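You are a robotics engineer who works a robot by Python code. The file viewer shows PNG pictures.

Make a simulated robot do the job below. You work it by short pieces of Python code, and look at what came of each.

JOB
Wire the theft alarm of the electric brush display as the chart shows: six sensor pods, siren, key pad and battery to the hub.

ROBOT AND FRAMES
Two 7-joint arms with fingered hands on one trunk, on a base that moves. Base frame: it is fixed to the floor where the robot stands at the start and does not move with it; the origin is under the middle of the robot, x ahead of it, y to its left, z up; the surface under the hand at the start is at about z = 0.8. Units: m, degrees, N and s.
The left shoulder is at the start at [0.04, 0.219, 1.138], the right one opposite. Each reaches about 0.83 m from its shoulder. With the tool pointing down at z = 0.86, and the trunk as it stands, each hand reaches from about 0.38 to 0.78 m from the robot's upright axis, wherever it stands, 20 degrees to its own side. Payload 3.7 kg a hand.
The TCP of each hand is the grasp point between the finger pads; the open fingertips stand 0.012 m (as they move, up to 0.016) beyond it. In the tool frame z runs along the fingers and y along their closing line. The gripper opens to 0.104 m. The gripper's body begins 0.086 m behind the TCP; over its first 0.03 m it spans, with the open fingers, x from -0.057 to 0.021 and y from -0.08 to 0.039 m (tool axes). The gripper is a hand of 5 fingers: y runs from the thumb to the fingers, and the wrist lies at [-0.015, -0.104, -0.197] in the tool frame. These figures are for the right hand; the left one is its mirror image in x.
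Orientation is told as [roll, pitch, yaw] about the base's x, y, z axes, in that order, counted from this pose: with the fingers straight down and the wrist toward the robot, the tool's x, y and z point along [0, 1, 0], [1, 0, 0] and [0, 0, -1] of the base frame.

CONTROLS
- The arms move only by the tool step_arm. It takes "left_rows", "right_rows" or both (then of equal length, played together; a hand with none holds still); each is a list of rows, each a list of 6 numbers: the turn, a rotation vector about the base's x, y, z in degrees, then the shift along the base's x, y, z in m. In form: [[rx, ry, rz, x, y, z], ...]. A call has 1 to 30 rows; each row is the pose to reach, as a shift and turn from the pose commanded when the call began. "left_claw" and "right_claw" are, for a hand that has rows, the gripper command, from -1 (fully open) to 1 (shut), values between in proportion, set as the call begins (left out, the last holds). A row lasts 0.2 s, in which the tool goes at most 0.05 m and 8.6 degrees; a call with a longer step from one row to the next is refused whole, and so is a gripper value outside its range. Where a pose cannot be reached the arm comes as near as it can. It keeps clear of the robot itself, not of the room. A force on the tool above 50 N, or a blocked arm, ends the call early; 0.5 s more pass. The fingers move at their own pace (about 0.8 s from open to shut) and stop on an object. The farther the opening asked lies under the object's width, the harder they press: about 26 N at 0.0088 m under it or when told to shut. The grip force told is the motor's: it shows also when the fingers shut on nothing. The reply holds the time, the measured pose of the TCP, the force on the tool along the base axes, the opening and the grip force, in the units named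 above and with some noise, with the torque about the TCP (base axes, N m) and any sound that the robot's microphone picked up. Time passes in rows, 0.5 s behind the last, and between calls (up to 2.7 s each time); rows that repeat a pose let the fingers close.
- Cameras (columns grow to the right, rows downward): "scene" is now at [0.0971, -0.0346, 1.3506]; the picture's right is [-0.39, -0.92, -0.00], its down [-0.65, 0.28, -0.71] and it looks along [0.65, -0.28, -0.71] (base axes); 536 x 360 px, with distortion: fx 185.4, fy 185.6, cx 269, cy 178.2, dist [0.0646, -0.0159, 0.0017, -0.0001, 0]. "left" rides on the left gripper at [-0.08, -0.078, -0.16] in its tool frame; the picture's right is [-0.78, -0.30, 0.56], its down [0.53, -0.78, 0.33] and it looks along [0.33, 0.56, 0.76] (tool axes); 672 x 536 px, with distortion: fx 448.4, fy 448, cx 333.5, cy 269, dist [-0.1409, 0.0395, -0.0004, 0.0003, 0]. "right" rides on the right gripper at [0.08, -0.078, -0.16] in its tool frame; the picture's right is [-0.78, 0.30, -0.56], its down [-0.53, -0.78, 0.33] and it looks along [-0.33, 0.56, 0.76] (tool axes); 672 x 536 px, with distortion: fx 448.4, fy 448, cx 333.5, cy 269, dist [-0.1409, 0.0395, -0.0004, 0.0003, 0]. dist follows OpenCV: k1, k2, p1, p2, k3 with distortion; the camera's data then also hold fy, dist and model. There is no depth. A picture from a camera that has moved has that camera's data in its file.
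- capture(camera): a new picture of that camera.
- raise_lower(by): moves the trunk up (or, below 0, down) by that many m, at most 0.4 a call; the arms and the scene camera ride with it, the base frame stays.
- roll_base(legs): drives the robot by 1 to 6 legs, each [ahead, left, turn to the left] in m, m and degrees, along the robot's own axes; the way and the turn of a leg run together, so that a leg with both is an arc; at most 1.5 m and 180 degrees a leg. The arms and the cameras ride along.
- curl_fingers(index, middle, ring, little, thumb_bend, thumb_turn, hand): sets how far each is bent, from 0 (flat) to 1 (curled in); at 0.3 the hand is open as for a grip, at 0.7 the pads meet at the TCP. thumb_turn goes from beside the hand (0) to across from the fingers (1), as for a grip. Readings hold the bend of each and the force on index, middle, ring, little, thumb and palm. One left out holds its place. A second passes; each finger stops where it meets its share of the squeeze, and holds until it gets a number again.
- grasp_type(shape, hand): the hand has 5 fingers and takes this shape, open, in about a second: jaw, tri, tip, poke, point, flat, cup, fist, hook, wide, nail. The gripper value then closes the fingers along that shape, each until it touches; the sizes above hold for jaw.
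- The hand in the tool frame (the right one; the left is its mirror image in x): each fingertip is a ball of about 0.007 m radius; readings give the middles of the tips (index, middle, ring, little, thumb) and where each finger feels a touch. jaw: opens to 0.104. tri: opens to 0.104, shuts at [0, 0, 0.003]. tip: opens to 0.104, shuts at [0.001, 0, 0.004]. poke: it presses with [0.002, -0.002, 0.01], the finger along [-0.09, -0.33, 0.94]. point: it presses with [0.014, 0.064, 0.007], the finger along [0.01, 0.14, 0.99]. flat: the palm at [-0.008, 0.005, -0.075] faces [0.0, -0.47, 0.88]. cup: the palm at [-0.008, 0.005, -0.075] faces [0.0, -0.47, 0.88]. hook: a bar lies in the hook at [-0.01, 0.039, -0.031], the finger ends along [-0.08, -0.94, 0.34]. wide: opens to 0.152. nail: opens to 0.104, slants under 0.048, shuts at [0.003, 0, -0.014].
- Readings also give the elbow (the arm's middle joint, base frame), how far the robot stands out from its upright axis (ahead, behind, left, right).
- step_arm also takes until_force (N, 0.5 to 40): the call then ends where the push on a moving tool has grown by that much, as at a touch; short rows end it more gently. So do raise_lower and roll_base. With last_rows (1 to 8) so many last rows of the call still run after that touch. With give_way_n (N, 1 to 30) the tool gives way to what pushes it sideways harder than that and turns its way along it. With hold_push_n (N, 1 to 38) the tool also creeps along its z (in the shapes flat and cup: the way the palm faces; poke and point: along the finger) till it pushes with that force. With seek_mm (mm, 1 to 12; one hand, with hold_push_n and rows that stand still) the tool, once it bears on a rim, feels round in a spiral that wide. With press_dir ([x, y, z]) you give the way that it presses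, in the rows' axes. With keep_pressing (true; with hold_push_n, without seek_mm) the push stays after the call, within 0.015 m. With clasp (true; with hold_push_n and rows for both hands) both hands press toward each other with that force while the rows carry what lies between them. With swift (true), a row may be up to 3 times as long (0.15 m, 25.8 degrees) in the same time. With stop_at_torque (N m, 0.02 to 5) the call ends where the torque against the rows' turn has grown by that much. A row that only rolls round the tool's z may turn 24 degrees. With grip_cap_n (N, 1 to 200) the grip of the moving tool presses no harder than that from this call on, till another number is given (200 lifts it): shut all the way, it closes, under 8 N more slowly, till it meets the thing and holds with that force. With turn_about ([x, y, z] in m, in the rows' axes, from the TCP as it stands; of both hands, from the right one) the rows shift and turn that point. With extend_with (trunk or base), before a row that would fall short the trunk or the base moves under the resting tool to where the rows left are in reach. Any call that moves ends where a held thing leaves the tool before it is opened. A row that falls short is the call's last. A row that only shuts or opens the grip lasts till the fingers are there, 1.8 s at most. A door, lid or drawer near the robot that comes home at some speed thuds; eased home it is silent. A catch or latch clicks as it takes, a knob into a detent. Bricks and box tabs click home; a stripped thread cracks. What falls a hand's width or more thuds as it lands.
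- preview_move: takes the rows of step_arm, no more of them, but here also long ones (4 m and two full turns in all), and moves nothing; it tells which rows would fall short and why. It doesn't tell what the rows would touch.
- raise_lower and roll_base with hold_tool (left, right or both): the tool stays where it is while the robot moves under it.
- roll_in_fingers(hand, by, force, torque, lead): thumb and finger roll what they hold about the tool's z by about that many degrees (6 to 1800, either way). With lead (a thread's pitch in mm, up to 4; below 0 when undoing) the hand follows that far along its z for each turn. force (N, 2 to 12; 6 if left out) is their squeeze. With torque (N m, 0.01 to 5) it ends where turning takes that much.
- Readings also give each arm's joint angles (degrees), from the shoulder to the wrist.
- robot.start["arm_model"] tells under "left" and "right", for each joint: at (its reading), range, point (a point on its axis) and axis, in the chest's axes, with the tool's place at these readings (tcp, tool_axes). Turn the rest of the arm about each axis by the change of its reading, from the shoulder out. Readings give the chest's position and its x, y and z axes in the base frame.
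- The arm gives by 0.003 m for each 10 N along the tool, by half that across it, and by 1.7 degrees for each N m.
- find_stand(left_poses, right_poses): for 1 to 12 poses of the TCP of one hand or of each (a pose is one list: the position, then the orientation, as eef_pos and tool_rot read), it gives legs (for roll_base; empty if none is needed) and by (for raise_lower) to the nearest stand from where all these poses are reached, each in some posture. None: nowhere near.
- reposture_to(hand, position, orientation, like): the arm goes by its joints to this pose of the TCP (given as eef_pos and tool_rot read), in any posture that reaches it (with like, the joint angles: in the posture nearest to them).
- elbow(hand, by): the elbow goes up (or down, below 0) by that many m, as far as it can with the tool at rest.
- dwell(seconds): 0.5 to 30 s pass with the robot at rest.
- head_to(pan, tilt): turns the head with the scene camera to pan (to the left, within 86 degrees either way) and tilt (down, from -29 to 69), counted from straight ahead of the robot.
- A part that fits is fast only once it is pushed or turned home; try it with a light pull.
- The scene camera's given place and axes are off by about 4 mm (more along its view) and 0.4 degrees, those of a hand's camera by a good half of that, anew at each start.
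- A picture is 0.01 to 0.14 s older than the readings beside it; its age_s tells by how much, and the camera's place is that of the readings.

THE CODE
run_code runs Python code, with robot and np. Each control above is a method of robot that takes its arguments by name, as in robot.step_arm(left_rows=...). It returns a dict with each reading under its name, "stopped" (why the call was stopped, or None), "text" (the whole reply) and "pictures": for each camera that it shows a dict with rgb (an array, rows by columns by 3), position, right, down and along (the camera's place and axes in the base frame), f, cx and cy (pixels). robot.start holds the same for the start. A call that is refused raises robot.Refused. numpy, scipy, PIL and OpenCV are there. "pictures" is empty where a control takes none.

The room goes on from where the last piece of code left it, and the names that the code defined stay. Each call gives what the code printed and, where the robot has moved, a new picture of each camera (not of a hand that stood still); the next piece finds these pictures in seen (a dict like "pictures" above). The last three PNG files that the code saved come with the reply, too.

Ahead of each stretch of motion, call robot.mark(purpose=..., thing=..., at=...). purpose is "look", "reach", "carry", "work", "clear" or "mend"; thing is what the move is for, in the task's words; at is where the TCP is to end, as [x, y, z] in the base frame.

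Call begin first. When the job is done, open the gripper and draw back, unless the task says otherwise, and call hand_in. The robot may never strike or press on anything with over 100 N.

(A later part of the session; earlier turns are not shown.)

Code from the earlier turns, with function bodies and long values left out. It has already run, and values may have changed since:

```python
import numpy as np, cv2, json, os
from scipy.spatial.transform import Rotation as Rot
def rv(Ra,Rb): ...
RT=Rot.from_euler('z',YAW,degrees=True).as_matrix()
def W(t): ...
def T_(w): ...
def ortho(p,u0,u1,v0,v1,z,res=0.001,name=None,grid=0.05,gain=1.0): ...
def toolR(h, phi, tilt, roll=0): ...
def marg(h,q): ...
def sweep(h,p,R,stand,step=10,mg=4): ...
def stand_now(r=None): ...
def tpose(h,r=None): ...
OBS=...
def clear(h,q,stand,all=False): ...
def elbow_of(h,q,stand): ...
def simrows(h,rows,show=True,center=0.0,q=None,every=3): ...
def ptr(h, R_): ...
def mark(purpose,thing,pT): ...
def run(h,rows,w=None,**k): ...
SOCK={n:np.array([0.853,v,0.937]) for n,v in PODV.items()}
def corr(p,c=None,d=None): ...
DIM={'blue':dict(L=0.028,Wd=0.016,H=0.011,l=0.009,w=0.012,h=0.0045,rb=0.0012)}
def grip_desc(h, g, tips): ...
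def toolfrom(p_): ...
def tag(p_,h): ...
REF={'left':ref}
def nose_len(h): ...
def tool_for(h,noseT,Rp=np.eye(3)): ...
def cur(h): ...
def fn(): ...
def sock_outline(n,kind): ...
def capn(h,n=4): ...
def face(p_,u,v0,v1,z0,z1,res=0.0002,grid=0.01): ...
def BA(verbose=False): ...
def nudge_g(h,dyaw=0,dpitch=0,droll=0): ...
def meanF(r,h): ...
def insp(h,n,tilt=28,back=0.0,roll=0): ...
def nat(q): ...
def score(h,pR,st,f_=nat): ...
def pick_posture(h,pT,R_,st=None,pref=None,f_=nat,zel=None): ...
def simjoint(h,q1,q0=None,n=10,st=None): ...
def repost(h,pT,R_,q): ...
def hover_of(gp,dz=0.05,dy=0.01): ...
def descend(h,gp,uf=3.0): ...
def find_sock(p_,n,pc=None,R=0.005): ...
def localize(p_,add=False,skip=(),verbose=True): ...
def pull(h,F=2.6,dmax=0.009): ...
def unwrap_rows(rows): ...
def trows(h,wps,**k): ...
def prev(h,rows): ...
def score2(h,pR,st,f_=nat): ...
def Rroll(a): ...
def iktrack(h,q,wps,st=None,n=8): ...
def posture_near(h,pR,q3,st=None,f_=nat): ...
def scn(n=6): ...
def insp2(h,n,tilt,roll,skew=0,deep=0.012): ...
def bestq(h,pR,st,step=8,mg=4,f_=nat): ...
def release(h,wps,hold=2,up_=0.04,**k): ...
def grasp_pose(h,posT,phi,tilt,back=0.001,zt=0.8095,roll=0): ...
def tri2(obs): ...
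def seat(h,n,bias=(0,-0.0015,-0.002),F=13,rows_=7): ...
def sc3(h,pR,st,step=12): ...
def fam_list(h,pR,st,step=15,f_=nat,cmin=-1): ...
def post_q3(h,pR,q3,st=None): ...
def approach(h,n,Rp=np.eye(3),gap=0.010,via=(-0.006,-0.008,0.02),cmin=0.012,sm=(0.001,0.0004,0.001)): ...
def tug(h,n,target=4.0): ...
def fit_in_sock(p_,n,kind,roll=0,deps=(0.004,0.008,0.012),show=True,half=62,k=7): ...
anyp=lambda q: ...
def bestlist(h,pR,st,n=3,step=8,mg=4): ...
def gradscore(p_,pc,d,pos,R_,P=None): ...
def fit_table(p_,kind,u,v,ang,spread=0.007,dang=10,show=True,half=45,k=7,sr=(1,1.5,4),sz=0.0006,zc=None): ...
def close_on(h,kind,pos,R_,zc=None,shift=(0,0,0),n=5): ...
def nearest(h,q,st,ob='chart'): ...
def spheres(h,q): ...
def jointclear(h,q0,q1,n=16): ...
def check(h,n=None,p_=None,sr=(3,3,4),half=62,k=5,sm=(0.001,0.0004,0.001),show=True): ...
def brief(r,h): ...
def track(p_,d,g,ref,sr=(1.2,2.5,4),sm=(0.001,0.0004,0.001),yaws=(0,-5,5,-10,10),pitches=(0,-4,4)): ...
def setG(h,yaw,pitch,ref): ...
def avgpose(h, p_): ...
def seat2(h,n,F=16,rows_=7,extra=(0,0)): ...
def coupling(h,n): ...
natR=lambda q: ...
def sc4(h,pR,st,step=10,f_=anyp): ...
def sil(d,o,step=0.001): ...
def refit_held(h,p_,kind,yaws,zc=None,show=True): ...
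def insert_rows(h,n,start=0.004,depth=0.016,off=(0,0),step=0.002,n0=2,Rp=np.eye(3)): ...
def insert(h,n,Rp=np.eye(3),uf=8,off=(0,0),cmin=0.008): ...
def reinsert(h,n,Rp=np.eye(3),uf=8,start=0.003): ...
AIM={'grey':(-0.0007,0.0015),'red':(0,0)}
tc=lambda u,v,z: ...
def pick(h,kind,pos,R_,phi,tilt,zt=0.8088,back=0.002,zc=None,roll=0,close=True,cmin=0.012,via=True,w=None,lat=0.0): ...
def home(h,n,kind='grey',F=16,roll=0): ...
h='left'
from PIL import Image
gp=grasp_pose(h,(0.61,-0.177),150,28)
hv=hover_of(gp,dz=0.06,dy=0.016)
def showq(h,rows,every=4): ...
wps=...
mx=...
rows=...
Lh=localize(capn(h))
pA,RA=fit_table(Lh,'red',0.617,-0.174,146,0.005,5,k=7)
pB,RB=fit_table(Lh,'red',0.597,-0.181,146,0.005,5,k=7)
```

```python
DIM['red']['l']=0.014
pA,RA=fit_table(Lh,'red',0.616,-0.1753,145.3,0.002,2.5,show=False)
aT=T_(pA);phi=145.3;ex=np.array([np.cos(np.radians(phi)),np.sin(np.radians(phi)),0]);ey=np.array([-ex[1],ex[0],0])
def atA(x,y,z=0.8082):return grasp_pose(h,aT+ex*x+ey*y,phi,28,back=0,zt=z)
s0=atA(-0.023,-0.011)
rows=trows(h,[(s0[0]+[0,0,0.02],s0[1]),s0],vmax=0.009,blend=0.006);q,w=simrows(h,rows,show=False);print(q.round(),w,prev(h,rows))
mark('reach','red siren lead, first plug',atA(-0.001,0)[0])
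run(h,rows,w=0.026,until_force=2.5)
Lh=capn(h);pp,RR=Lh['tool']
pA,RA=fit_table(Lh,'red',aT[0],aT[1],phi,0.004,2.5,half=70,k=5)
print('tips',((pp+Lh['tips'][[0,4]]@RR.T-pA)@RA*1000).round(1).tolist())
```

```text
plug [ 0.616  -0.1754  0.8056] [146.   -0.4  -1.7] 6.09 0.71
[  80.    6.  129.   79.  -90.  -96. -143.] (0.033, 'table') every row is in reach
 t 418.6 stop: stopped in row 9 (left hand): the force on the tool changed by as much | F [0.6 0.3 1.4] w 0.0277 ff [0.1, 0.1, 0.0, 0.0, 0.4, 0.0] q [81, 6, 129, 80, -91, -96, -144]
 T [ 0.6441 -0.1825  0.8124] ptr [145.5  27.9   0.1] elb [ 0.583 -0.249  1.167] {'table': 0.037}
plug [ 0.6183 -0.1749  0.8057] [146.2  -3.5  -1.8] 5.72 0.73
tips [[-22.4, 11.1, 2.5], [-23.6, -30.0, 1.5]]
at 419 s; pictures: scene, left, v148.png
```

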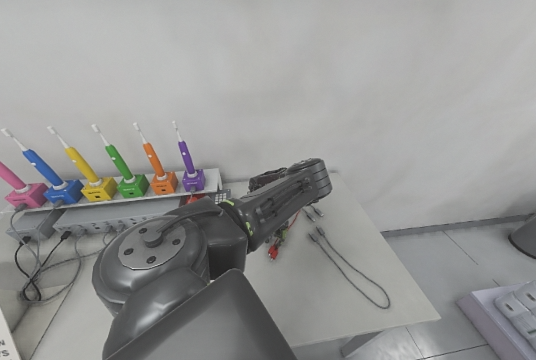

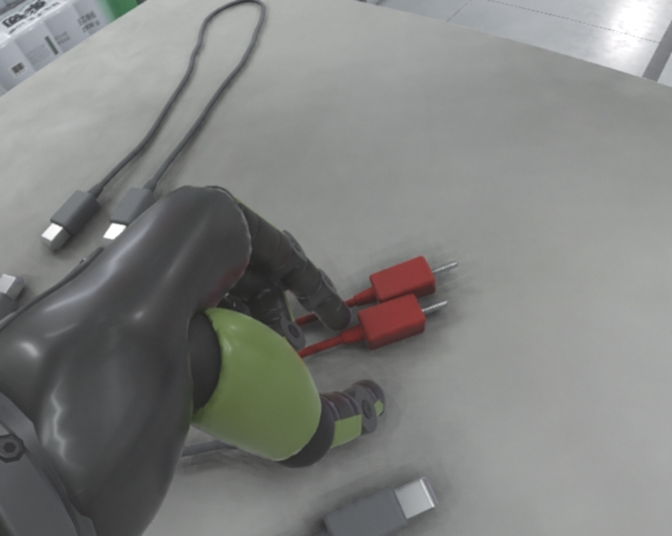

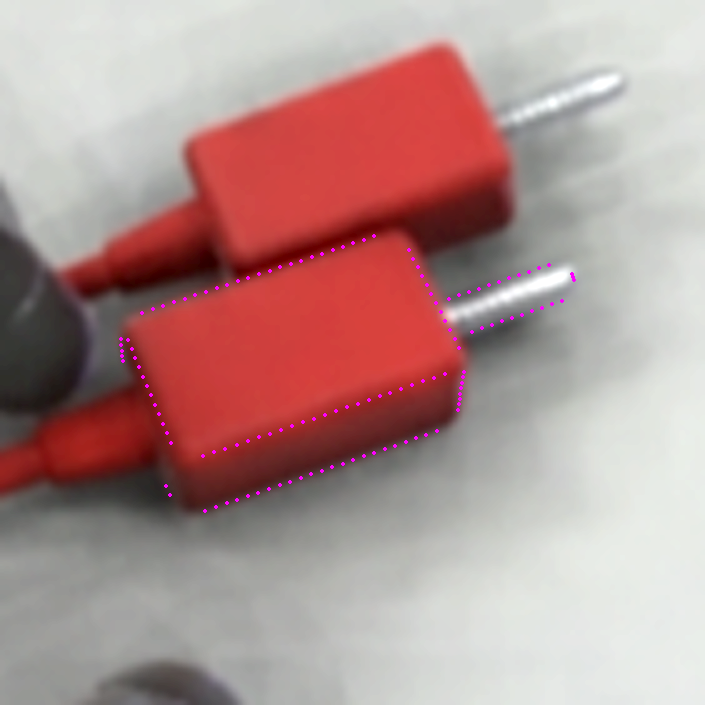

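```python
p0,R0=cur(h);p0=T_(p0);R0=RT.T@R0
ex=np.array([np.cos(np.radians(146)),np.sin(np.radians(146)),0]);ey=np.array([-ex[1],ex[0],0]);ez=np.array([0,0,1.])
rows=trows(h,[(p0+ey*0.012+ex*0.002+ez*0.0012,R0),(p0+ey*0.0105+ex*0.0215+ez*0.0014,R0)],vmax=0.004,blend=0.004);print(len(rows))
run(h,rows,until_force=3)
Lh=capn(h);pp,RR=Lh['tool']
pA,RA=fit_table(Lh,'red',T_(pA)[0],T_(pA)[1],146,0.005,7.5,half=70,k=5)
print('tips',((pp+Lh['tips'][[0,4]]@RR.T-pA)@RA*1000).round(1).tolist())
```

```text
10
 t 421.3 stop:  | F [-0.1  0.7  0.3] w 0.0277 ff [0.1, 0.1, 0.1, 0.1, 0.0, 0.0] q [82, 3, 130, 86, -90, -96, -147]
 T [ 0.6192 -0.1773  0.8144] ptr [145.5  27.9   0.1] elb [ 0.567 -0.263  1.168] {'table': 0.039}
plug [ 0.6162 -0.1757  0.8055] [144.3  -1.   -2.4] 5.16 0.64
tips [[-1.4, 21.0, 7.4], [-1.2, -20.2, 5.9]]
at 421 s; pictures: scene, left, v149.png
```

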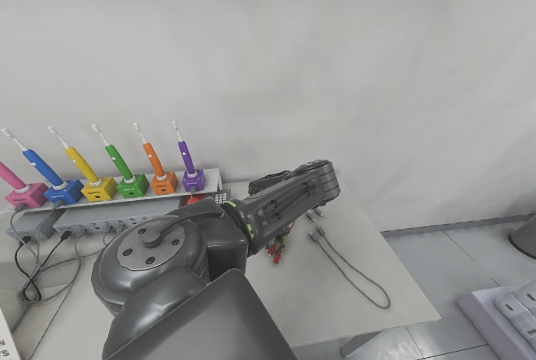

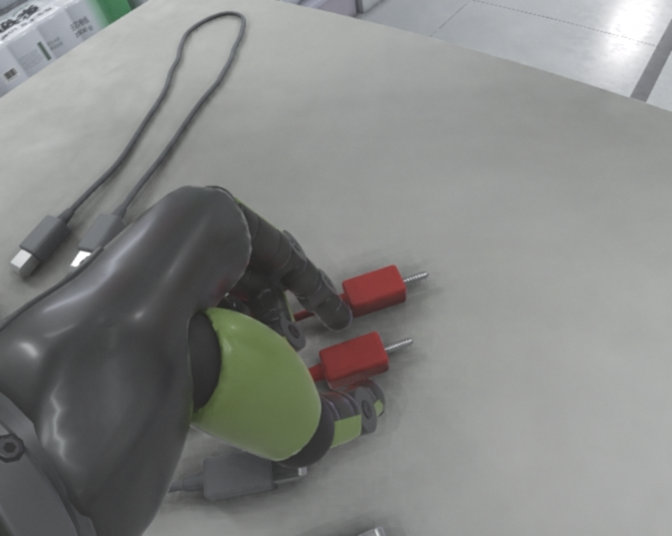

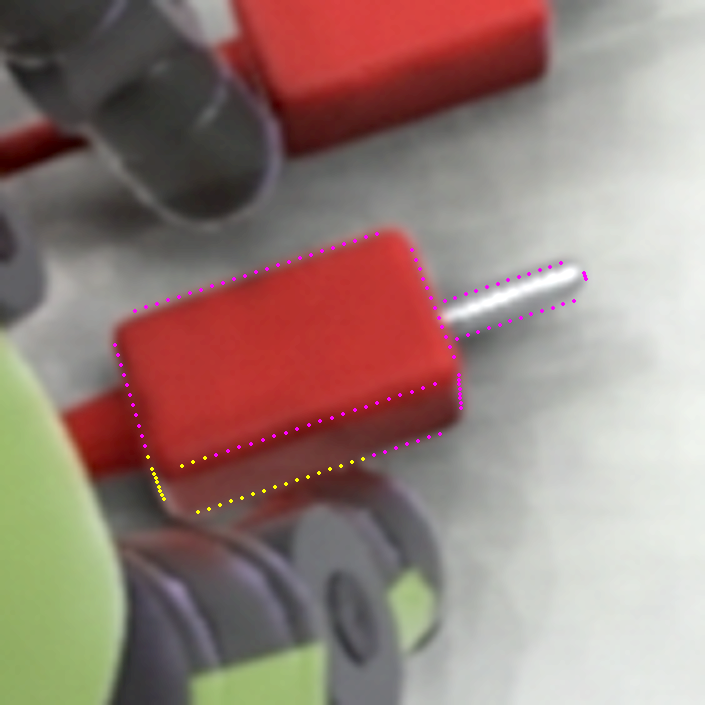

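```python
close_on(h,'red',pA,RA,shift=(0,0,-0.002));print(REF[h])
```

```text
t 422.8 stop:  | F [-0.3  0.4  0.5] w 0.0127 ff [23.7, 0.0, 0.0, 0.1, 23.8, 0.1] q [82, 3, 130, 86, -90, -96, -147]
 T [ 0.6209 -0.1777  0.8127] ptr [145.5  27.8   0.1] elb [ 0.567 -0.259  1.169] {'table': 0.037}
held [ 0.6177 -0.1757  0.8065] [141.3  -1.   -0.1] 0.62 ref [-2.  -0.4  3.6] [-4.1 -0.9 -0.2]
[-0.002  -0.0004  0.0036]
at 423 s; pictures: scene, left, v150.png
```

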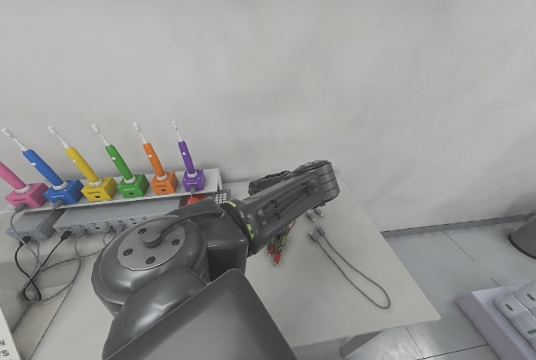

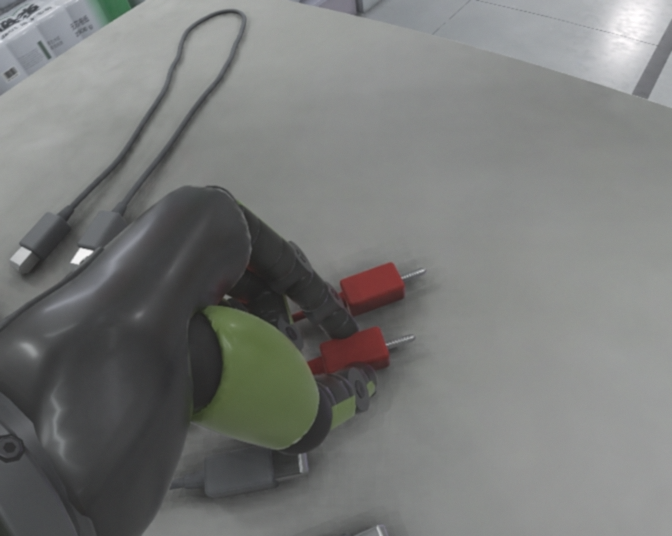

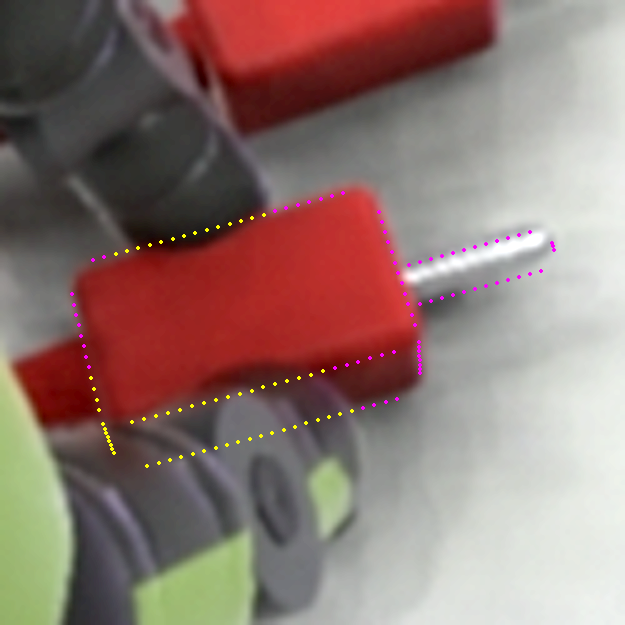

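```python
REF[h]=np.array([-0.0018,0,0.0036])
p0,R0=tpose(h)
end=(np.array([0.745,0.0,0.90]),toolR(h,-8,28,12))
wps=[(p0+[0.008,-0.003,0.05],R0),(np.array([0.72,-0.17,0.905]),toolR(h,-155,24)),(np.array([0.78,-0.11,0.92]),toolR(h,-85,24)),end]
rows=trows(h,wps,vmax=0.03,wmax=8.4,blend=0.04);print(len(rows))
q=showq(h,rows,every=3)
for ro in (0,15,30,40):
    pr=tool_for(h,SOCK['siren']+[0.014,0,0],Rroll(ro));print(ro,pr[0].round(3),ptr(h,pr[1]));fam_list(h,pr,stand_now(),20)
```

```text
28
0 [ 0.622 -0.178  0.82 ] [  82.    3.  129.   86.  -90.  -96. -147.] 0.0 elb [ 0.57 -0.26  1.17] {'table': 0.043}
3 [ 0.652 -0.178  0.874] [  90.    7.  126.   93.  -88.  -99. -141.] 0.0 elb [ 0.59 -0.25  1.21] {}
6 [ 0.69  -0.173  0.892] [  94.   13.  125.   99.  -78.  -96. -130.] 0.0 elb [ 0.61 -0.23  1.24] {}
9 [ 0.725 -0.165  0.907] [  99.   16.  125.  107.  -67.  -90. -120.] 0.0 elb [ 0.62 -0.22  1.27] {}
12 [ 0.747 -0.144  0.912] [ 104.   18.  127.  117.  -54.  -82. -112.] 0.0 elb [ 0.63 -0.21  1.29] {}
15 [ 0.768 -0.122  0.918] [ 108.   17.  129.  124.  -39.  -72. -103.] 0.0 elb [ 0.62 -0.21  1.31] {}
18 [ 0.776 -0.095  0.918] [109.  13. 134. 130. -17. -60. -96.] 0.0 elb [ 0.61 -0.22  1.31] {}
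21 [ 0.765 -0.059  0.912] [106.   6. 142. 134.  11. -48. -92.] 0.0 elb [ 0.58 -0.25  1.3 ] {}
24 [ 0.753 -0.023  0.905] [102.  -3. 143. 130.  39. -27. -89.] 0.0 elb [ 0.54 -0.28  1.28] {}
27 [0.746 0.    0.901] [ 92. -14. 134. 125.  59.  -3. -90.] 0.0 elb [ 0.49 -0.31  1.22] {}
(0.043, 'table') every row is in reach
0 [0.785 0.112 0.834] [ 4.0541 28.8767  0.1311]
     [  5  -3  66 112 -42 -82  92] [ 0.41 -0.04  0.91] -
     [ -9   5  54 112 -32 -92 105] [0.41 0.05 0.91] -
     [ -21   15   45  112  -20 -100  121] [0.43 0.13 0.94] -
     [  64   99 -119  112   43  -80 -159] [0.65 0.18 1.23] -
     [ -29  103  -39  112   50  -68 -146] [0.68 0.11 1.27] -
15 [0.785 0.111 0.834] [ 4.1992 29.9627 15.0927]
     [  4  -5  59 106 -60 -78  99] [ 0.4  -0.04  0.91] -
     [ -8   5  46 106 -49 -92 109] [0.41 0.04 0.91] -
     [ 18 -11  74 106 -68 -63  92] [ 0.4  -0.12  0.93] -
     [ -19   16   36  106  -36 -103  121] [0.44 0.11 0.94] -
     [ -27   30   26  106  -21 -111  136] [0.48 0.17 0.98] -
     [  33   88  -89  106   46  -95 -159] [0.67 0.13 1.2 ] -
30 [0.785 0.11  0.833] [ 4.6848 31.2172 30.0483]
     [  4  -5  55  98 -77 -77 108] [ 0.39 -0.04  0.91] -
     [ -7   5  41  98 -65 -92 113] [0.41 0.03 0.91] -
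     [ 17 -12  71  98 -89 -61 106] [ 0.39 -0.11  0.93] -
     [ -15   17   29   98  -52 -105  121] [0.44 0.1  0.93] -
     [  42   78 -101   98   47 -108 -162] [0.68 0.1  1.16] -
40 [0.785 0.109 0.833] [ 5.2962 32.2782 40.0107]
     [  4  -5  53  91 -89 -77 114] [ 0.39 -0.04  0.91] -
     [ -6   5  39  91 -76 -92 116] [0.41 0.02 0.91] -
     [  16  -11   70   91 -103  -63  115] [ 0.39 -0.11  0.93] -
     [ -13   16   25   91  -61 -106  121] [0.45 0.08 0.93] -
at 423 s; pictures: scene
```

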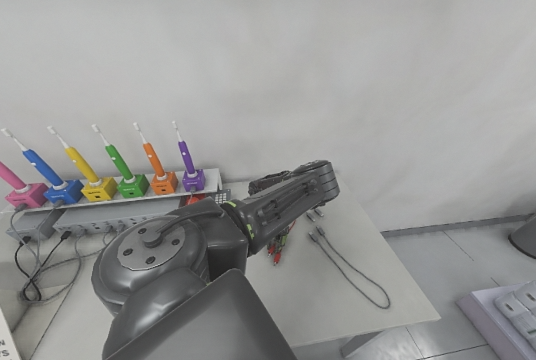

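```python
for ro in (0,25):
    pr=tool_for(h,SOCK['siren']+[0.005,0,0],Rroll(ro));print(ro)
    for q in sweep(h,*pr,stand_now(),12,mg=2):
        if q[5]<0 and q[1]<40:print('  ',q.round().astype(int),elbow_of(h,q,stand_now()).round(2),marg(h,q).round(),clear(h,q,stand_now(),True))
```

```text
0
   [ 96  29 145 114  39 -22 -85] [ 0.66 -0.17  1.24] 2.0 {'row': 0.029}
   [ 90  21 140 114  19 -17 -57] [ 0.64 -0.2   1.21] 7.0 {'row': 0.029}
   [ 83  14 135 114 -11 -16 -20] [ 0.61 -0.23  1.18] 12.0 {'row': 0.029}
   [ 76   7 129 114 -35 -20  12] [ 0.58 -0.24  1.14] 18.0 {'row': 0.029}
   [ 68   1 123 114 -47 -27  31] [ 0.55 -0.25  1.1 ] 24.0 {'row': 0.029}
   [ 60  -3 116 114 -52 -35  44] [ 0.52 -0.24  1.06] 20.0 {'row': 0.029}
   [ 51  -7 108 114 -54 -43  54] [ 0.49 -0.23  1.02] 16.0 {'row': 0.029}
   [ 41  -9  99 114 -54 -52  63] [ 0.46 -0.2   0.99] 14.0 {'row': 0.029}
   [ 31 -10  90 114 -52 -60  70] [ 0.44 -0.17  0.96] 13.0 {'row': 0.029}
   [ 21  -9  82 114 -49 -68  78] [ 0.42 -0.13  0.93] 14.0 {'row': 0.029}
   [ 12  -7  73 114 -45 -76  85] [ 0.4  -0.08  0.92] 16.0 {'row': 0.029}
   [  3  -4  65 114 -41 -83  93] [ 0.4  -0.03  0.91] 19.0 {'row': 0.029}
   [ -6   1  58 114 -35 -89 101] [0.4  0.02 0.91] 24.0 {'row': 0.029}
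   [-14   7  51 114 -29 -95 110] [0.4  0.07 0.92] 20.0 {'row': 0.03}
   [-21  13  45 114 -22 -99 119] [0.41 0.12 0.94] 16.0 {'row': 0.03}
   [ -28   20   40  114  -14 -103  129] [0.43 0.16 0.96] 12.0 {'row': 0.03}
   [ -34   28   36  114   -6 -104  140] [0.45 0.19 0.99] 11.0 {'row': 0.03}
   [ -41   36   32  114    3 -105  150] [0.48 0.22 1.02] 10.0 {'row': 0.03}
25
   [  76    5  140  103  129  -20 -156] [ 0.57 -0.25  1.14] 7.0 {'table': 0.041, 'row': 0.029}
   [  63   -7  124  103 -152  -15  137] [ 0.5  -0.26  1.07] 12.0 {'table': 0.041, 'row': 0.029}
   [  55  -11  114  103 -123  -22  114] [ 0.47 -0.25  1.04] 12.0 {'table': 0.041, 'row': 0.029}
   [  46  -14  105  103 -108  -30  105] [ 0.44 -0.23  1.01] 9.0 {'table': 0.041, 'row': 0.029}
   [ 37 -16  94 103 -98 -40 101] [ 0.42 -0.2   0.98] 7.0 {'table': 0.041, 'row': 0.029}
   [ 27 -15  84 103 -90 -50 100] [ 0.4  -0.17  0.95] 8.0 {'table': 0.041, 'row': 0.029}
   [ 18 -14  73 103 -83 -59 101] [ 0.39 -0.12  0.93] 9.0 {'table': 0.041, 'row': 0.029}
   [ 10 -10  64 103 -77 -69 102] [ 0.38 -0.08  0.92] 13.0 {'table': 0.041, 'row': 0.029}
   [  2  -6  55 103 -71 -78 105] [ 0.38 -0.03  0.91] 17.0 {'table': 0.041, 'row': 0.029}
   [ -5   0  46 103 -64 -87 109] [0.39 0.01 0.91] 23.0 {'table': 0.041, 'row': 0.03}
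   [-11   7  39 103 -57 -96 114] [0.41 0.06 0.92] 19.0 {'table': 0.041, 'row': 0.03}
   [ -16   14   32  103  -49 -103  120] [0.43 0.1  0.93] 12.0 {'table': 0.041, 'row': 0.03}
   [ -21   22   25  103  -40 -110  127] [0.45 0.13 0.95] 5.0 {'table': 0.041, 'row': 0.03}
at 423 s; pictures: none, as the robot has not moved
```

```python
end=(np.array([0.75,0.01,0.895]),toolR(h,-12,28,0))
wps=[(p0+[0.008,-0.003,0.05],R0),(np.array([0.72,-0.17,0.905]),toolR(h,-155,24)),(np.array([0.78,-0.11,0.92]),toolR(h,-85,24)),end]
rows=trows(h,wps,vmax=0.03,wmax=8.2,blend=0.04);print(len(rows),prev(h,rows))
mark('carry','red siren lead to the siren',tool_for(h,SOCK['siren']-[0.01,0,0])[0])
run(h,rows)
Lh=localize(capn(h),add=True);check(h,'siren',Lh)
```

```text
28 every row is in reach
 t 428.9 stop:  | F [-0.2 -0.3  0.2] w 0.0118 ff [23.4, 0.0, 0.0, 0.0, 23.4, 0.1] q [106, 10, 144, 129, 31, -26, -80]
 T [0.7506 0.0095 0.8949] ptr [-11.7  28.    0.2] elb [ 0.591 -0.238  1.302] {}
loc [ 0.  -0.4 -0.3] [-0.02  0.01 -0.05] {'hs': 0.3, 'siren': 0.3}
fit 0.73 ypr [-12.5  -0.5   0.2] nose-sock mm [ -20.  -110.2   60.2] in pinch [-0.6 -0.6 -0. ] [-2.1 11.4  4.1] [ -2.2 -11.9   4.3]
at 429 s; pictures: scene, left, v151.png
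```

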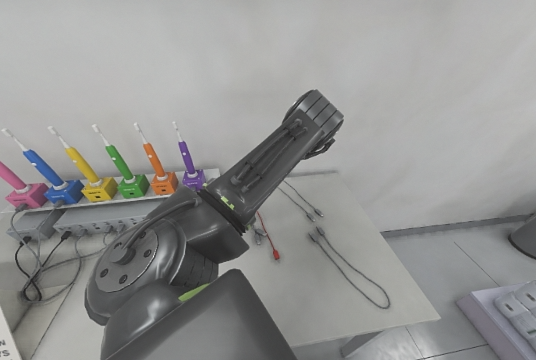

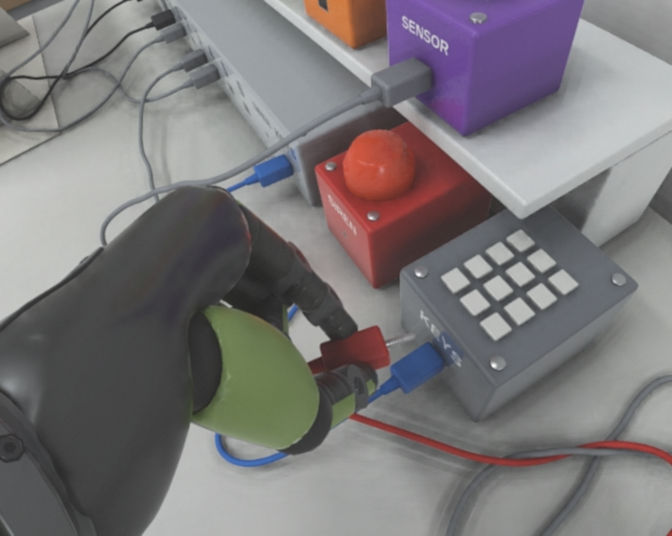

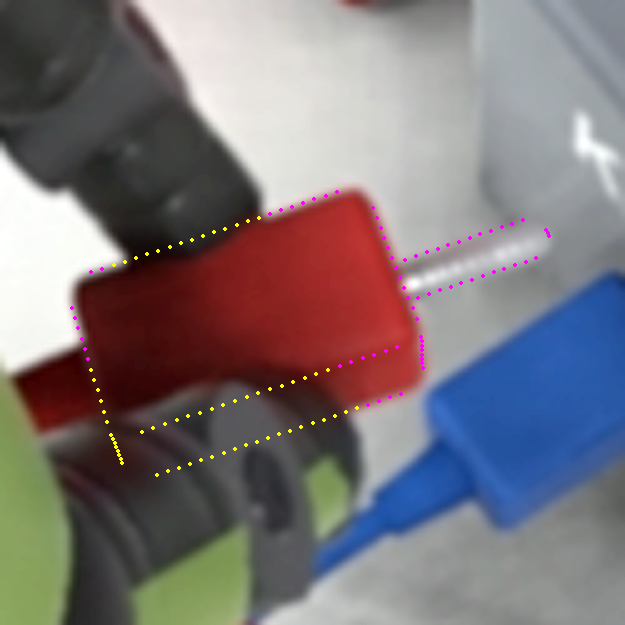

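```python
import cv2
pc=corr(Lh)
def ray(pc,x,y):
    K=np.array([[448.4,0,333.5],[0,448,269],[0,0,1]]);d=np.array([-0.1409,0.0395,-0.0004,0.0003,0])
    n=cv2.undistortPoints(np.array([[[x,y]]],float),K,d)[0,0]
    v=np.array(pc['right'])*n[0]+np.array(pc['down'])*n[1]+np.array(pc['along']);return T_(np.array(pc['position'])),RT.T@v
def onplane(pc,x,y,ax,val):
    o,v=ray(pc,x,y);return o+v*(val-o[ax])/v[ax]
for xy in [(375,95),(340,108),(300,130),(260,160),(215,180),(170,188),(125,205),(105,225),(103,245)]:
    print(xy,onplane(pc,*xy,1,0.102).round(3),onplane(pc,*xy,2,0.803).round(3))
Image.fromarray(Lh['rgb']).crop((340,350,672,536)).resize((1328,744),Image.LANCZOS).save(fn())
ortho(pc,0.55,1.0,-0.15,0.5,0.803,0.0007,fn(),grid=0.05)
s=robot.capture(camera='scene');Image.fromarray(s['pictures']['scene']['rgb']).crop((220,160,400,320)).resize((1080,960),Image.LANCZOS).save(fn())
```

```text
(375, 95) [0.828 0.102 0.935] [0.922 0.265 0.803]
(340, 108) [0.808 0.102 0.936] [0.884 0.268 0.803]
(300, 130) [0.785 0.102 0.934] [0.838 0.263 0.803]
(260, 160) [0.762 0.102 0.928] [0.789 0.249 0.803]
(215, 180) [0.738 0.102 0.929] [0.745 0.251 0.803]
(170, 188) [0.718 0.102 0.936] [0.706 0.268 0.803]
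(125, 205) [0.697 0.102 0.939] [0.663 0.275 0.803]
(105, 225) [0.685 0.102 0.934] [0.641 0.263 0.803]
(103, 245) [0.678 0.102 0.924] [0.634 0.241 0.803]
at 429 s; pictures: v152.png, v153.png, v154.png
```

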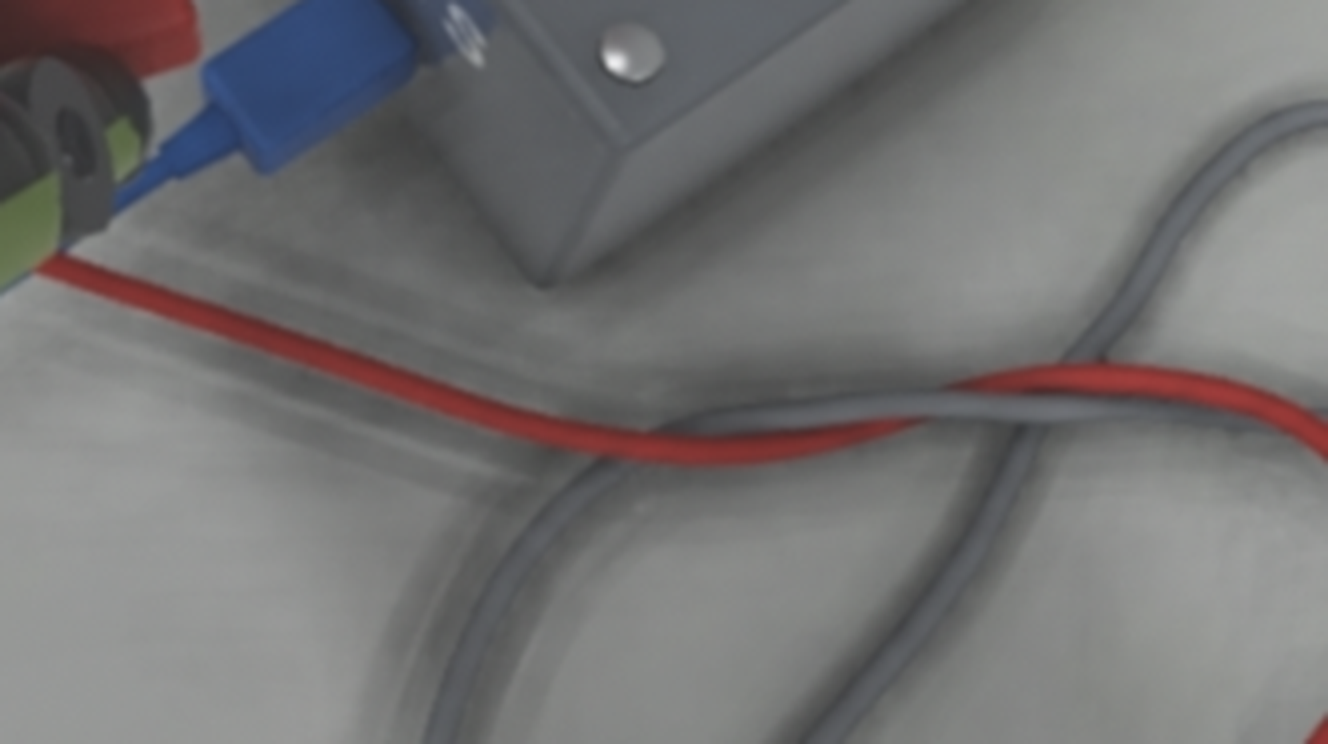

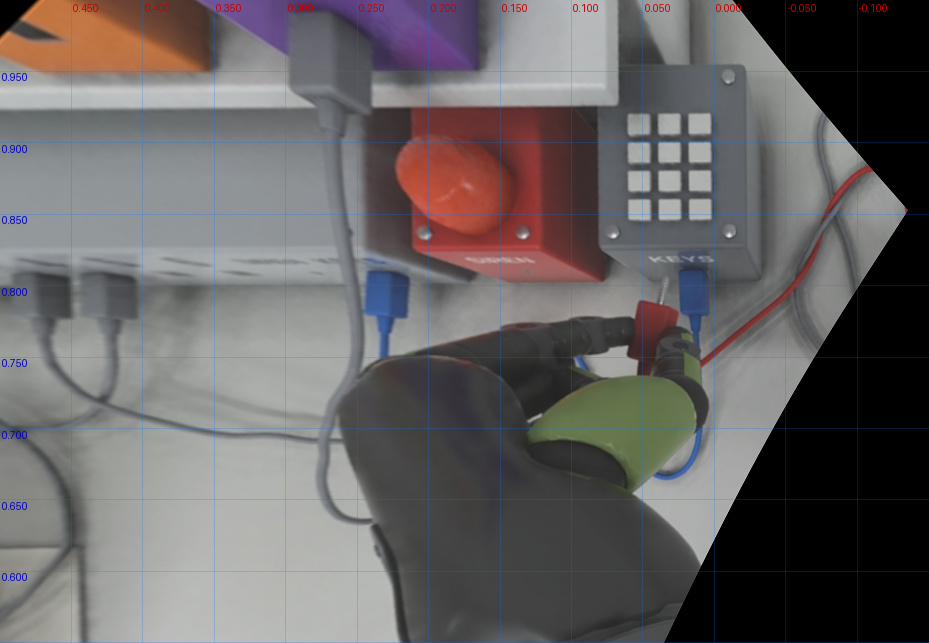

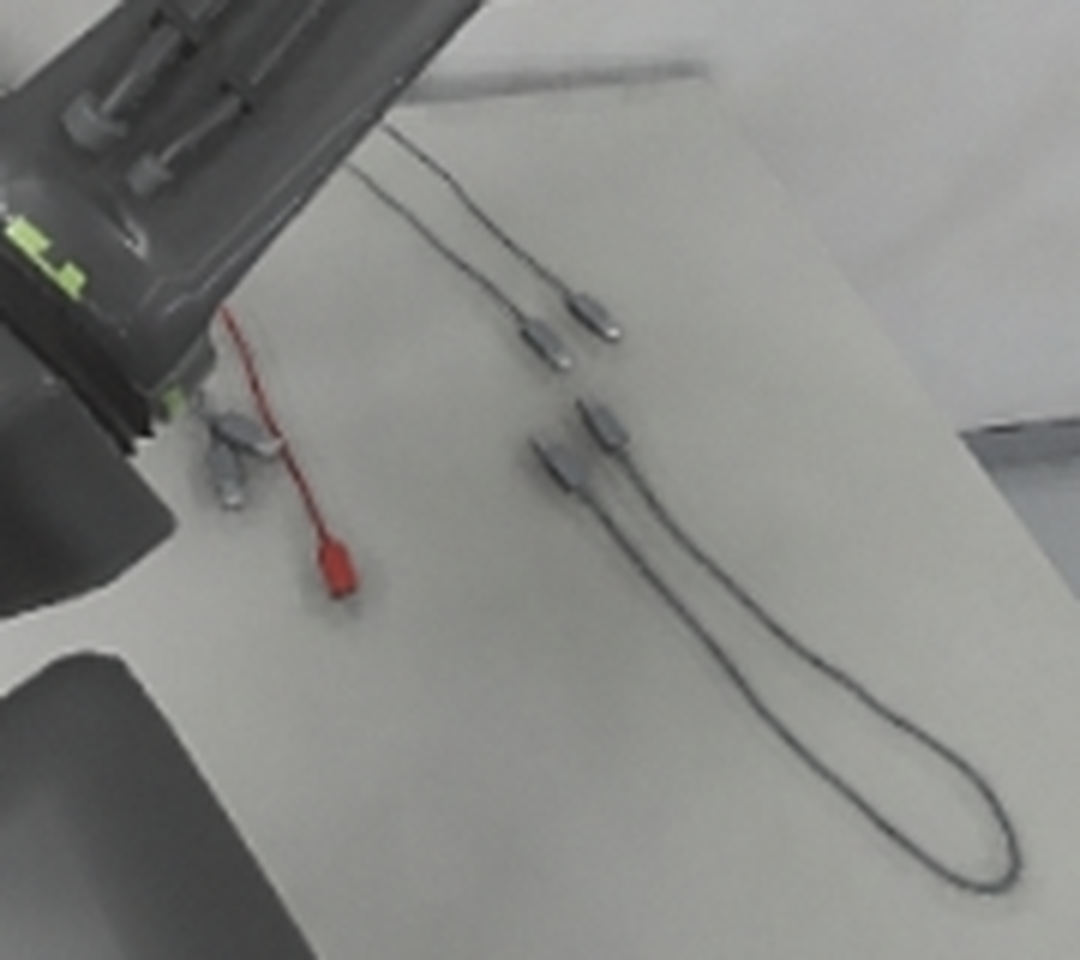

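```python
pr=tpose(h)
for q in sweep(h,*pr,stand_now(),10,mg=2):
    if q[5]<0 and q[1]<40:print('  ',q.round().astype(int),elbow_of(h,q,stand_now()).round(2),marg(h,q).round(),clear(h,q,stand_now(),True))
import glob,os
print(os.getcwd(),len(glob.glob('*.png')))
```

```text
[108  11 145 129  35 -27 -85] [ 0.6  -0.23  1.31] 2.0 {}
   [103   5 141 129  21 -23 -66] [ 0.57 -0.26  1.28] 6.0 {}
   [ 97  -2 136 129   2 -21 -41] [ 0.55 -0.28  1.25] 11.0 {}
   [ 90  -8 130 129 -18 -22 -16] [ 0.52 -0.3   1.22] 15.0 {}
   [ 83 -13 124 129 -33 -27   4] [ 0.49 -0.3   1.18] 10.0 {}
   [ 76 -18 117 129 -43 -32  19] [ 0.46 -0.3   1.14] 5.0 {}
   [ 21 -19  67 129 -50 -75  66] [ 0.37 -0.15  0.95] 4.0 {}
   [ 13 -15  59 129 -48 -82  72] [ 0.37 -0.11  0.93] 8.0 {}
   [  5 -11  53 129 -45 -89  79] [ 0.37 -0.06  0.92] 12.0 {}
   [ -1  -5  47 129 -41 -95  86] [ 0.38 -0.02  0.91] 15.0 {}
   [  -7    1   42  129  -36 -101   93] [0.39 0.03 0.91] 14.0 {}
   [ -13    8   37  129  -30 -106  101] [0.41 0.07 0.92] 9.0 {}
   [ -18   15   33  129  -24 -111  110] [0.43 0.11 0.93] 4.0 {}
/workdir/runs/start0 159
at 429 s; pictures: none, as the robot has not moved
```

```python
Rp=Rroll(15)
pre=tool_for(h,SOCK['siren']-[0.012,0,0],Rp);print(pre[0].round(3),ptr(h,pre[1]))
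rows=trows(h,[(pre[0]+[-0.008,-0.03,0.028],pre[1]),(pre[0]+[-0.002,0,0.002],pre[1])],vmax=0.018,wmax=5,blend=0.02);print(len(rows))
q=showq(h,rows,every=2)
r_=robot.preview_move(left_rows=rows);print(r_['text'][:400])
```

```text
[0.759 0.111 0.834] [ 0.6599 28.7457 15.0231]
9
0 [0.751 0.013 0.893] [105.   9. 143. 129.  32. -25. -80.] 0.0 elb [ 0.59 -0.24  1.29] {}
2 [0.75  0.04  0.881] [ 97.   5. 142. 125.  41. -19. -80.] 0.0 elb [ 0.58 -0.26  1.25] {}
4 [0.75  0.071 0.866] [ 85.  -1. 137. 120.  50.  -8. -80.] 0.0 elb [ 0.55 -0.28  1.19] {}
6 [0.753 0.098 0.847] [ 78.   1. 136. 115.  53.  -6. -79.] 0.0 elb [ 0.55 -0.27  1.15] {}
8 [0.756 0.111 0.836] [ 77.   4. 137. 113.  52.  -8. -79.] 0.0 elb [ 0.57 -0.26  1.14] {}
(0.051, 'row') every row is in reach
every row is in reach
left fingertips at the last pose, as now bent (base frame): [[0.764, -0.085, 0.838], [0.72, -0.101, 0.883], [0.702, -0.098, 0.879], [0.69, -0.095, 0.878], [0.756, -0.107, 0.832]]
at 429 s; pictures: scene
```

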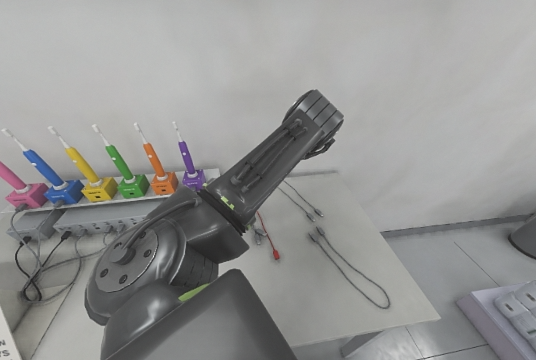

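```python
run(h,rows)
Lh=localize(capn(h),add=True);check(h,'siren',Lh,half=75)
```

```text
t 431.1 stop:  | F [-0.3  0.  -0.8] w 0.0119 ff [23.3, 0.0, 0.0, 0.0, 23.4, 0.0] q [77, 4, 138, 114, 49, -9, -76]
 T [0.7558 0.1133 0.8368] ptr [ 0.6 28.8 14.8] elb [ 0.566 -0.253  1.145] {}
loc [ 0.8 -0.2  0.1] [-0.01 -0.02 -0.02] {'siren': 0.1}
fit 0.87 ypr [ 0.1 -0.6 14.4] nose-sock mm [-14.3   1.3   2.6] in pinch [-0.8 -1.3 -0.3] [-2.2 11.4  3.8] [ -2.5 -11.4   3.8]
at 431 s; pictures: scene, left, v155.png
```

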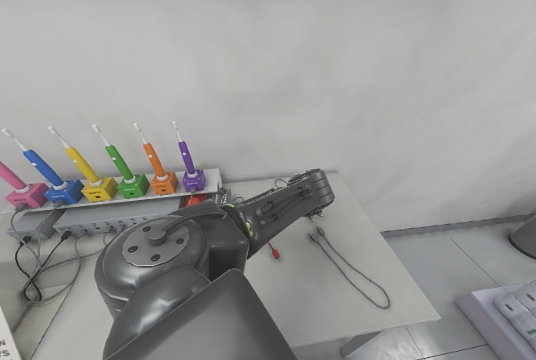

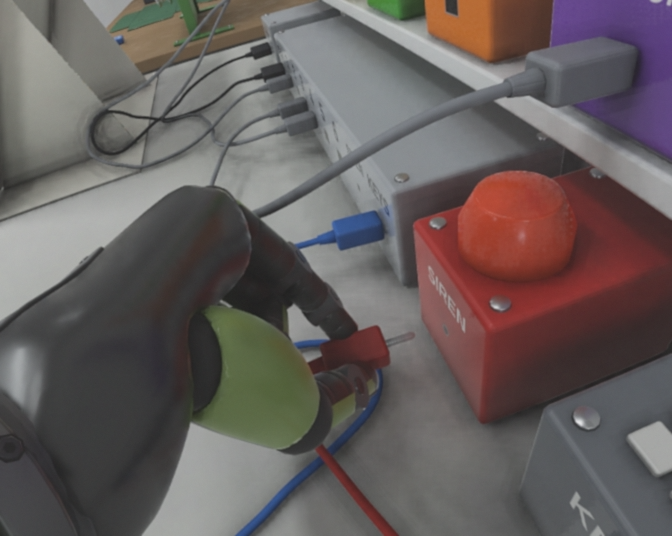

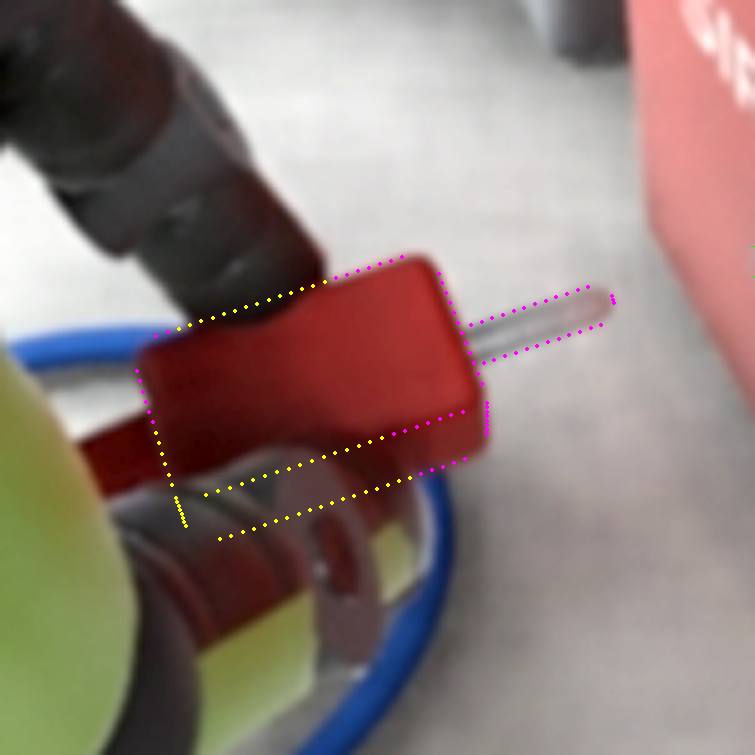

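```python
from PIL import ImageDraw
def proj(pc,PT):
    d=W(PT)-np.array(pc['position']);x=d@np.array(pc['right'])/(d@np.array(pc['along']));y=d@np.array(pc['down'])/(d@np.array(pc['along']))
    K=np.array([[448.4,0,333.5],[0,448,269],[0,0,1]]);D=np.array([-0.1409,0.0395,-0.0004,0.0003,0])
    return cv2.projectPoints(np.array([[x,y,1.]]),np.zeros(3),np.zeros(3),K,D)[0][0,0]
def zoom(p_,c,half=30,k=12,marks=(),gain=1.0):
    x0,y0=int(c[0])-half,int(c[1])-half;a=p_['rgb'][max(y0,0):y0+2*half,max(x0,0):x0+2*half].astype(float);lo,hi=np.percentile(a,[0.5,99.5]);a=np.clip((a-lo)/(hi-lo)*gain,0,1)*255
    im=Image.fromarray(a.astype(np.uint8)).resize((a.shape[1]*k,a.shape[0]*k),Image.BICUBIC);d=ImageDraw.Draw(im)
    for m in marks:
        x,y=(m[0]-max(x0,0)+0.5)*k,(m[1]-max(y0,0)+0.5)*k;d.line([x-6,y,x+6,y],fill=(0,255,0));d.line([x,y-6,x,y+6],fill=(0,255,0))
    im.save(fn())
pc=corr(Lh);c=proj(pc,SOCK['siren']);print(c)
zoom(Lh,c-[15,0],36,10,[c,proj(pc,SOCK['siren']-[0.007,0,0]),proj(pc,SOCK['siren']-[0.014,0,0])])
```

```text
[445.6975 329.6568]
at 431 s; pictures: v156.png
```

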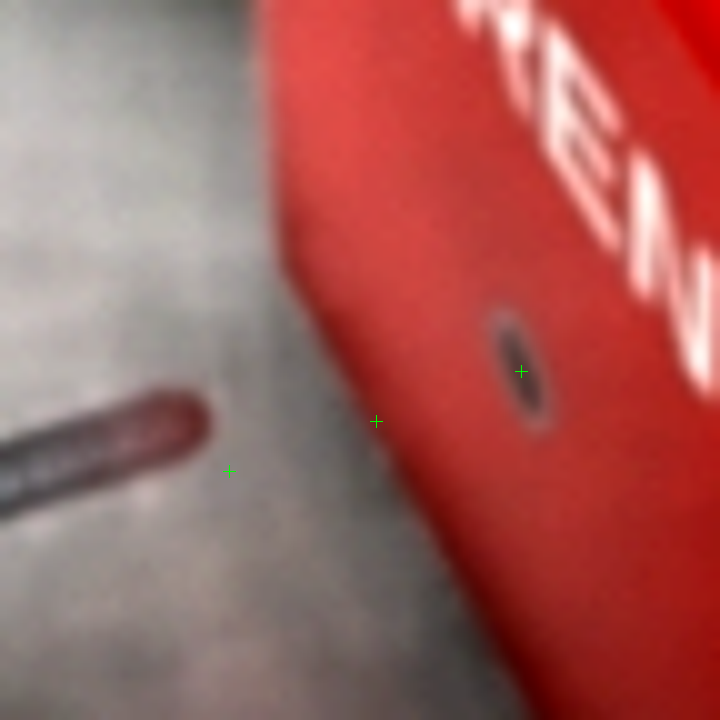

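```python
import linecache,re,ast
found={}
for k,v in list(linecache.cache.items()):
    if len(v)<3:continue
    src=''.join(v[2])
    for nm in ('proj','ray','onplane','zoom','showq','atA'):
        if re.search(r'^def %s\('%nm,src,re.M) and 'site-packages' not in str(k):
            t=ast.parse(src)
            for nd in t.body:
                if isinstance(nd,ast.FunctionDef) and nd.name==nm:found.setdefault(nm,[]).append((k,ast.get_source_segment(src,nd)))
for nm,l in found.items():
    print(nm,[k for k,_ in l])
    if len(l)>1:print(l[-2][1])
```

```text
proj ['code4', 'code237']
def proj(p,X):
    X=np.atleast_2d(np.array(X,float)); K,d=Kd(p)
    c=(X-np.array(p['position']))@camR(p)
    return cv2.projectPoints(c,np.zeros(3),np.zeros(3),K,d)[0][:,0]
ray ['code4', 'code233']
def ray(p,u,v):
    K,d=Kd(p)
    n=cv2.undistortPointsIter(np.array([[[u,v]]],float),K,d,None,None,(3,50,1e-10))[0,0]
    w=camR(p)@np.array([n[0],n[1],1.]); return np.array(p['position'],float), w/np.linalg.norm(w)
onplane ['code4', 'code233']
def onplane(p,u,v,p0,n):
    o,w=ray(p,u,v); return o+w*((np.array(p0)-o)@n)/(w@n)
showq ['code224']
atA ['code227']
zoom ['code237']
at 431 s; pictures: none, as the robot has not moved
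```

```python
for nm in ('proj','ray','onplane'):exec(found[nm][0][1])
def projT(pc,PT):return proj(pc,W(PT))[0]
def planeT(pc,x,y,ax,val):
    o,v=ray(pc,x,y);o=T_(o);v=RT.T@v;return o+v*(val-o[ax])/v[ax]
print(projT(corr(Lh),SOCK['siren']),AIM)
Lh=insert(h,'siren',Rp=Rp,off=AIM['red'])
```

```text
[445.6975 329.6568] {'grey': (-0.0007, 0.0015), 'red': (0, 0)}
sim [ 74.   4. 132. 107.  51.  -2. -77.] (0.02, 'row') 14
 t 434.9 stop: stopped in row 14 (left hand): the force on the tool changed by as muc | F [-2.2  0.6  0.5] w 0.0092 ff [24.9, 0.0, 0.0, 0.0, 24.2, 0.0] q [74, 3, 133, 109, 50, -3, -76]
 T [0.7786 0.1111 0.835 ] ptr [ 0.9 29.1 15.4] elb [ 0.565 -0.253  1.133] {'table': 0.049, 'row': 0.029}
fit 0.82 ypr [-2.  -0.2 15.3] nose-sock mm [7.1 0.5 1.3] in pinch [-2.9 -0.7 -0.2] [-1.4 12.   3.9] [ -2.3 -11.9   4.3]
at 435 s; pictures: scene, left, v157.png
```

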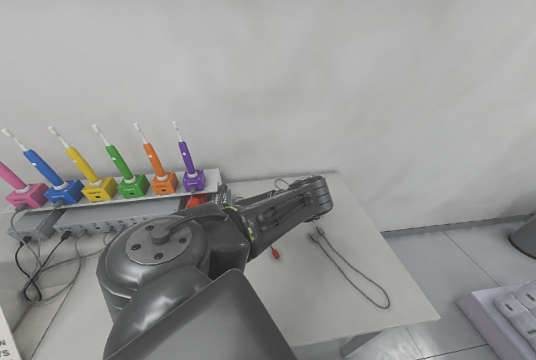

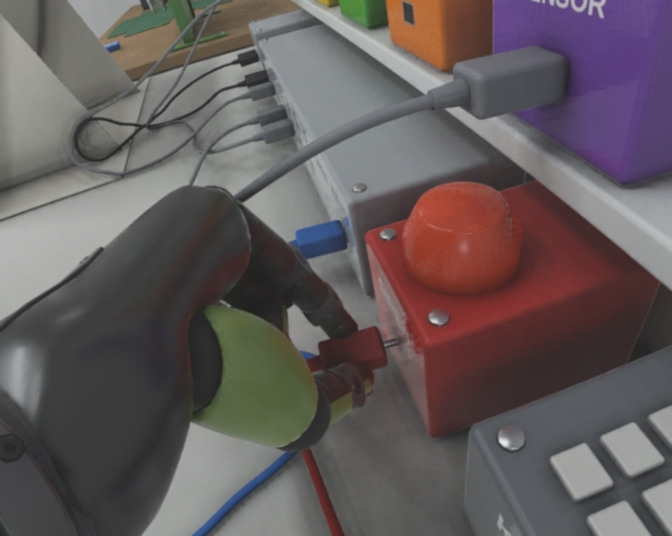

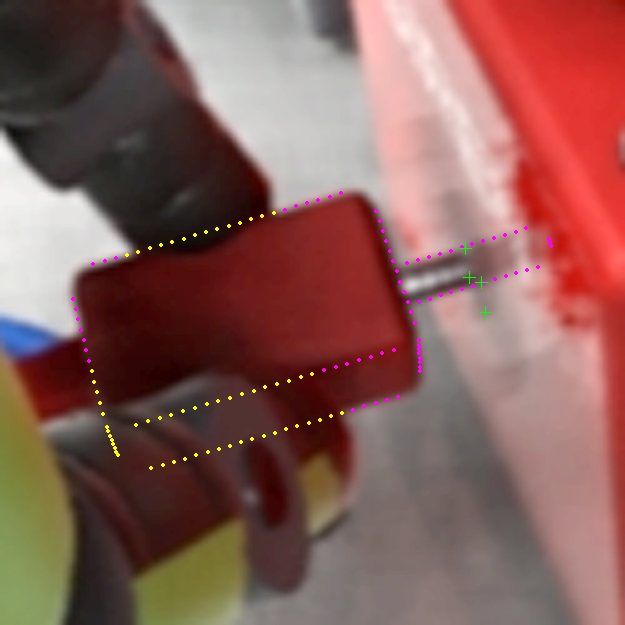

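```python
Lh=home(h,'siren','red',F=15,roll=15)
```

```text
bias [ 0.     -0.0025 -0.0018]
 t 436.6 stop:  | F [-16.2   0.8   4. ] w 0.0089 ff [25.4, 0.0, 0.1, 0.1, 24.8, 0.0] q [73, 3, 132, 108, 50, -1, -75]
 T [0.7809 0.111  0.8365] ptr [ 1.2 29.1 15.8] elb [ 0.56  -0.252  1.125] {'table': 0.047, 'row': 0.025}
meanF [-13.9655   0.7106   3.34  ] M [0.   0.   0.12]
loc [-0.1 -0.1 -0.8] [-0.03  0.02  0.  ] {'orange': 0.1}
insock 0.81 ypr [-3.2  0.3 13. ] nose-sock [8.2 0.4 0.1] gap mm 5.8
at 437 s; pictures: scene, v158.png
```

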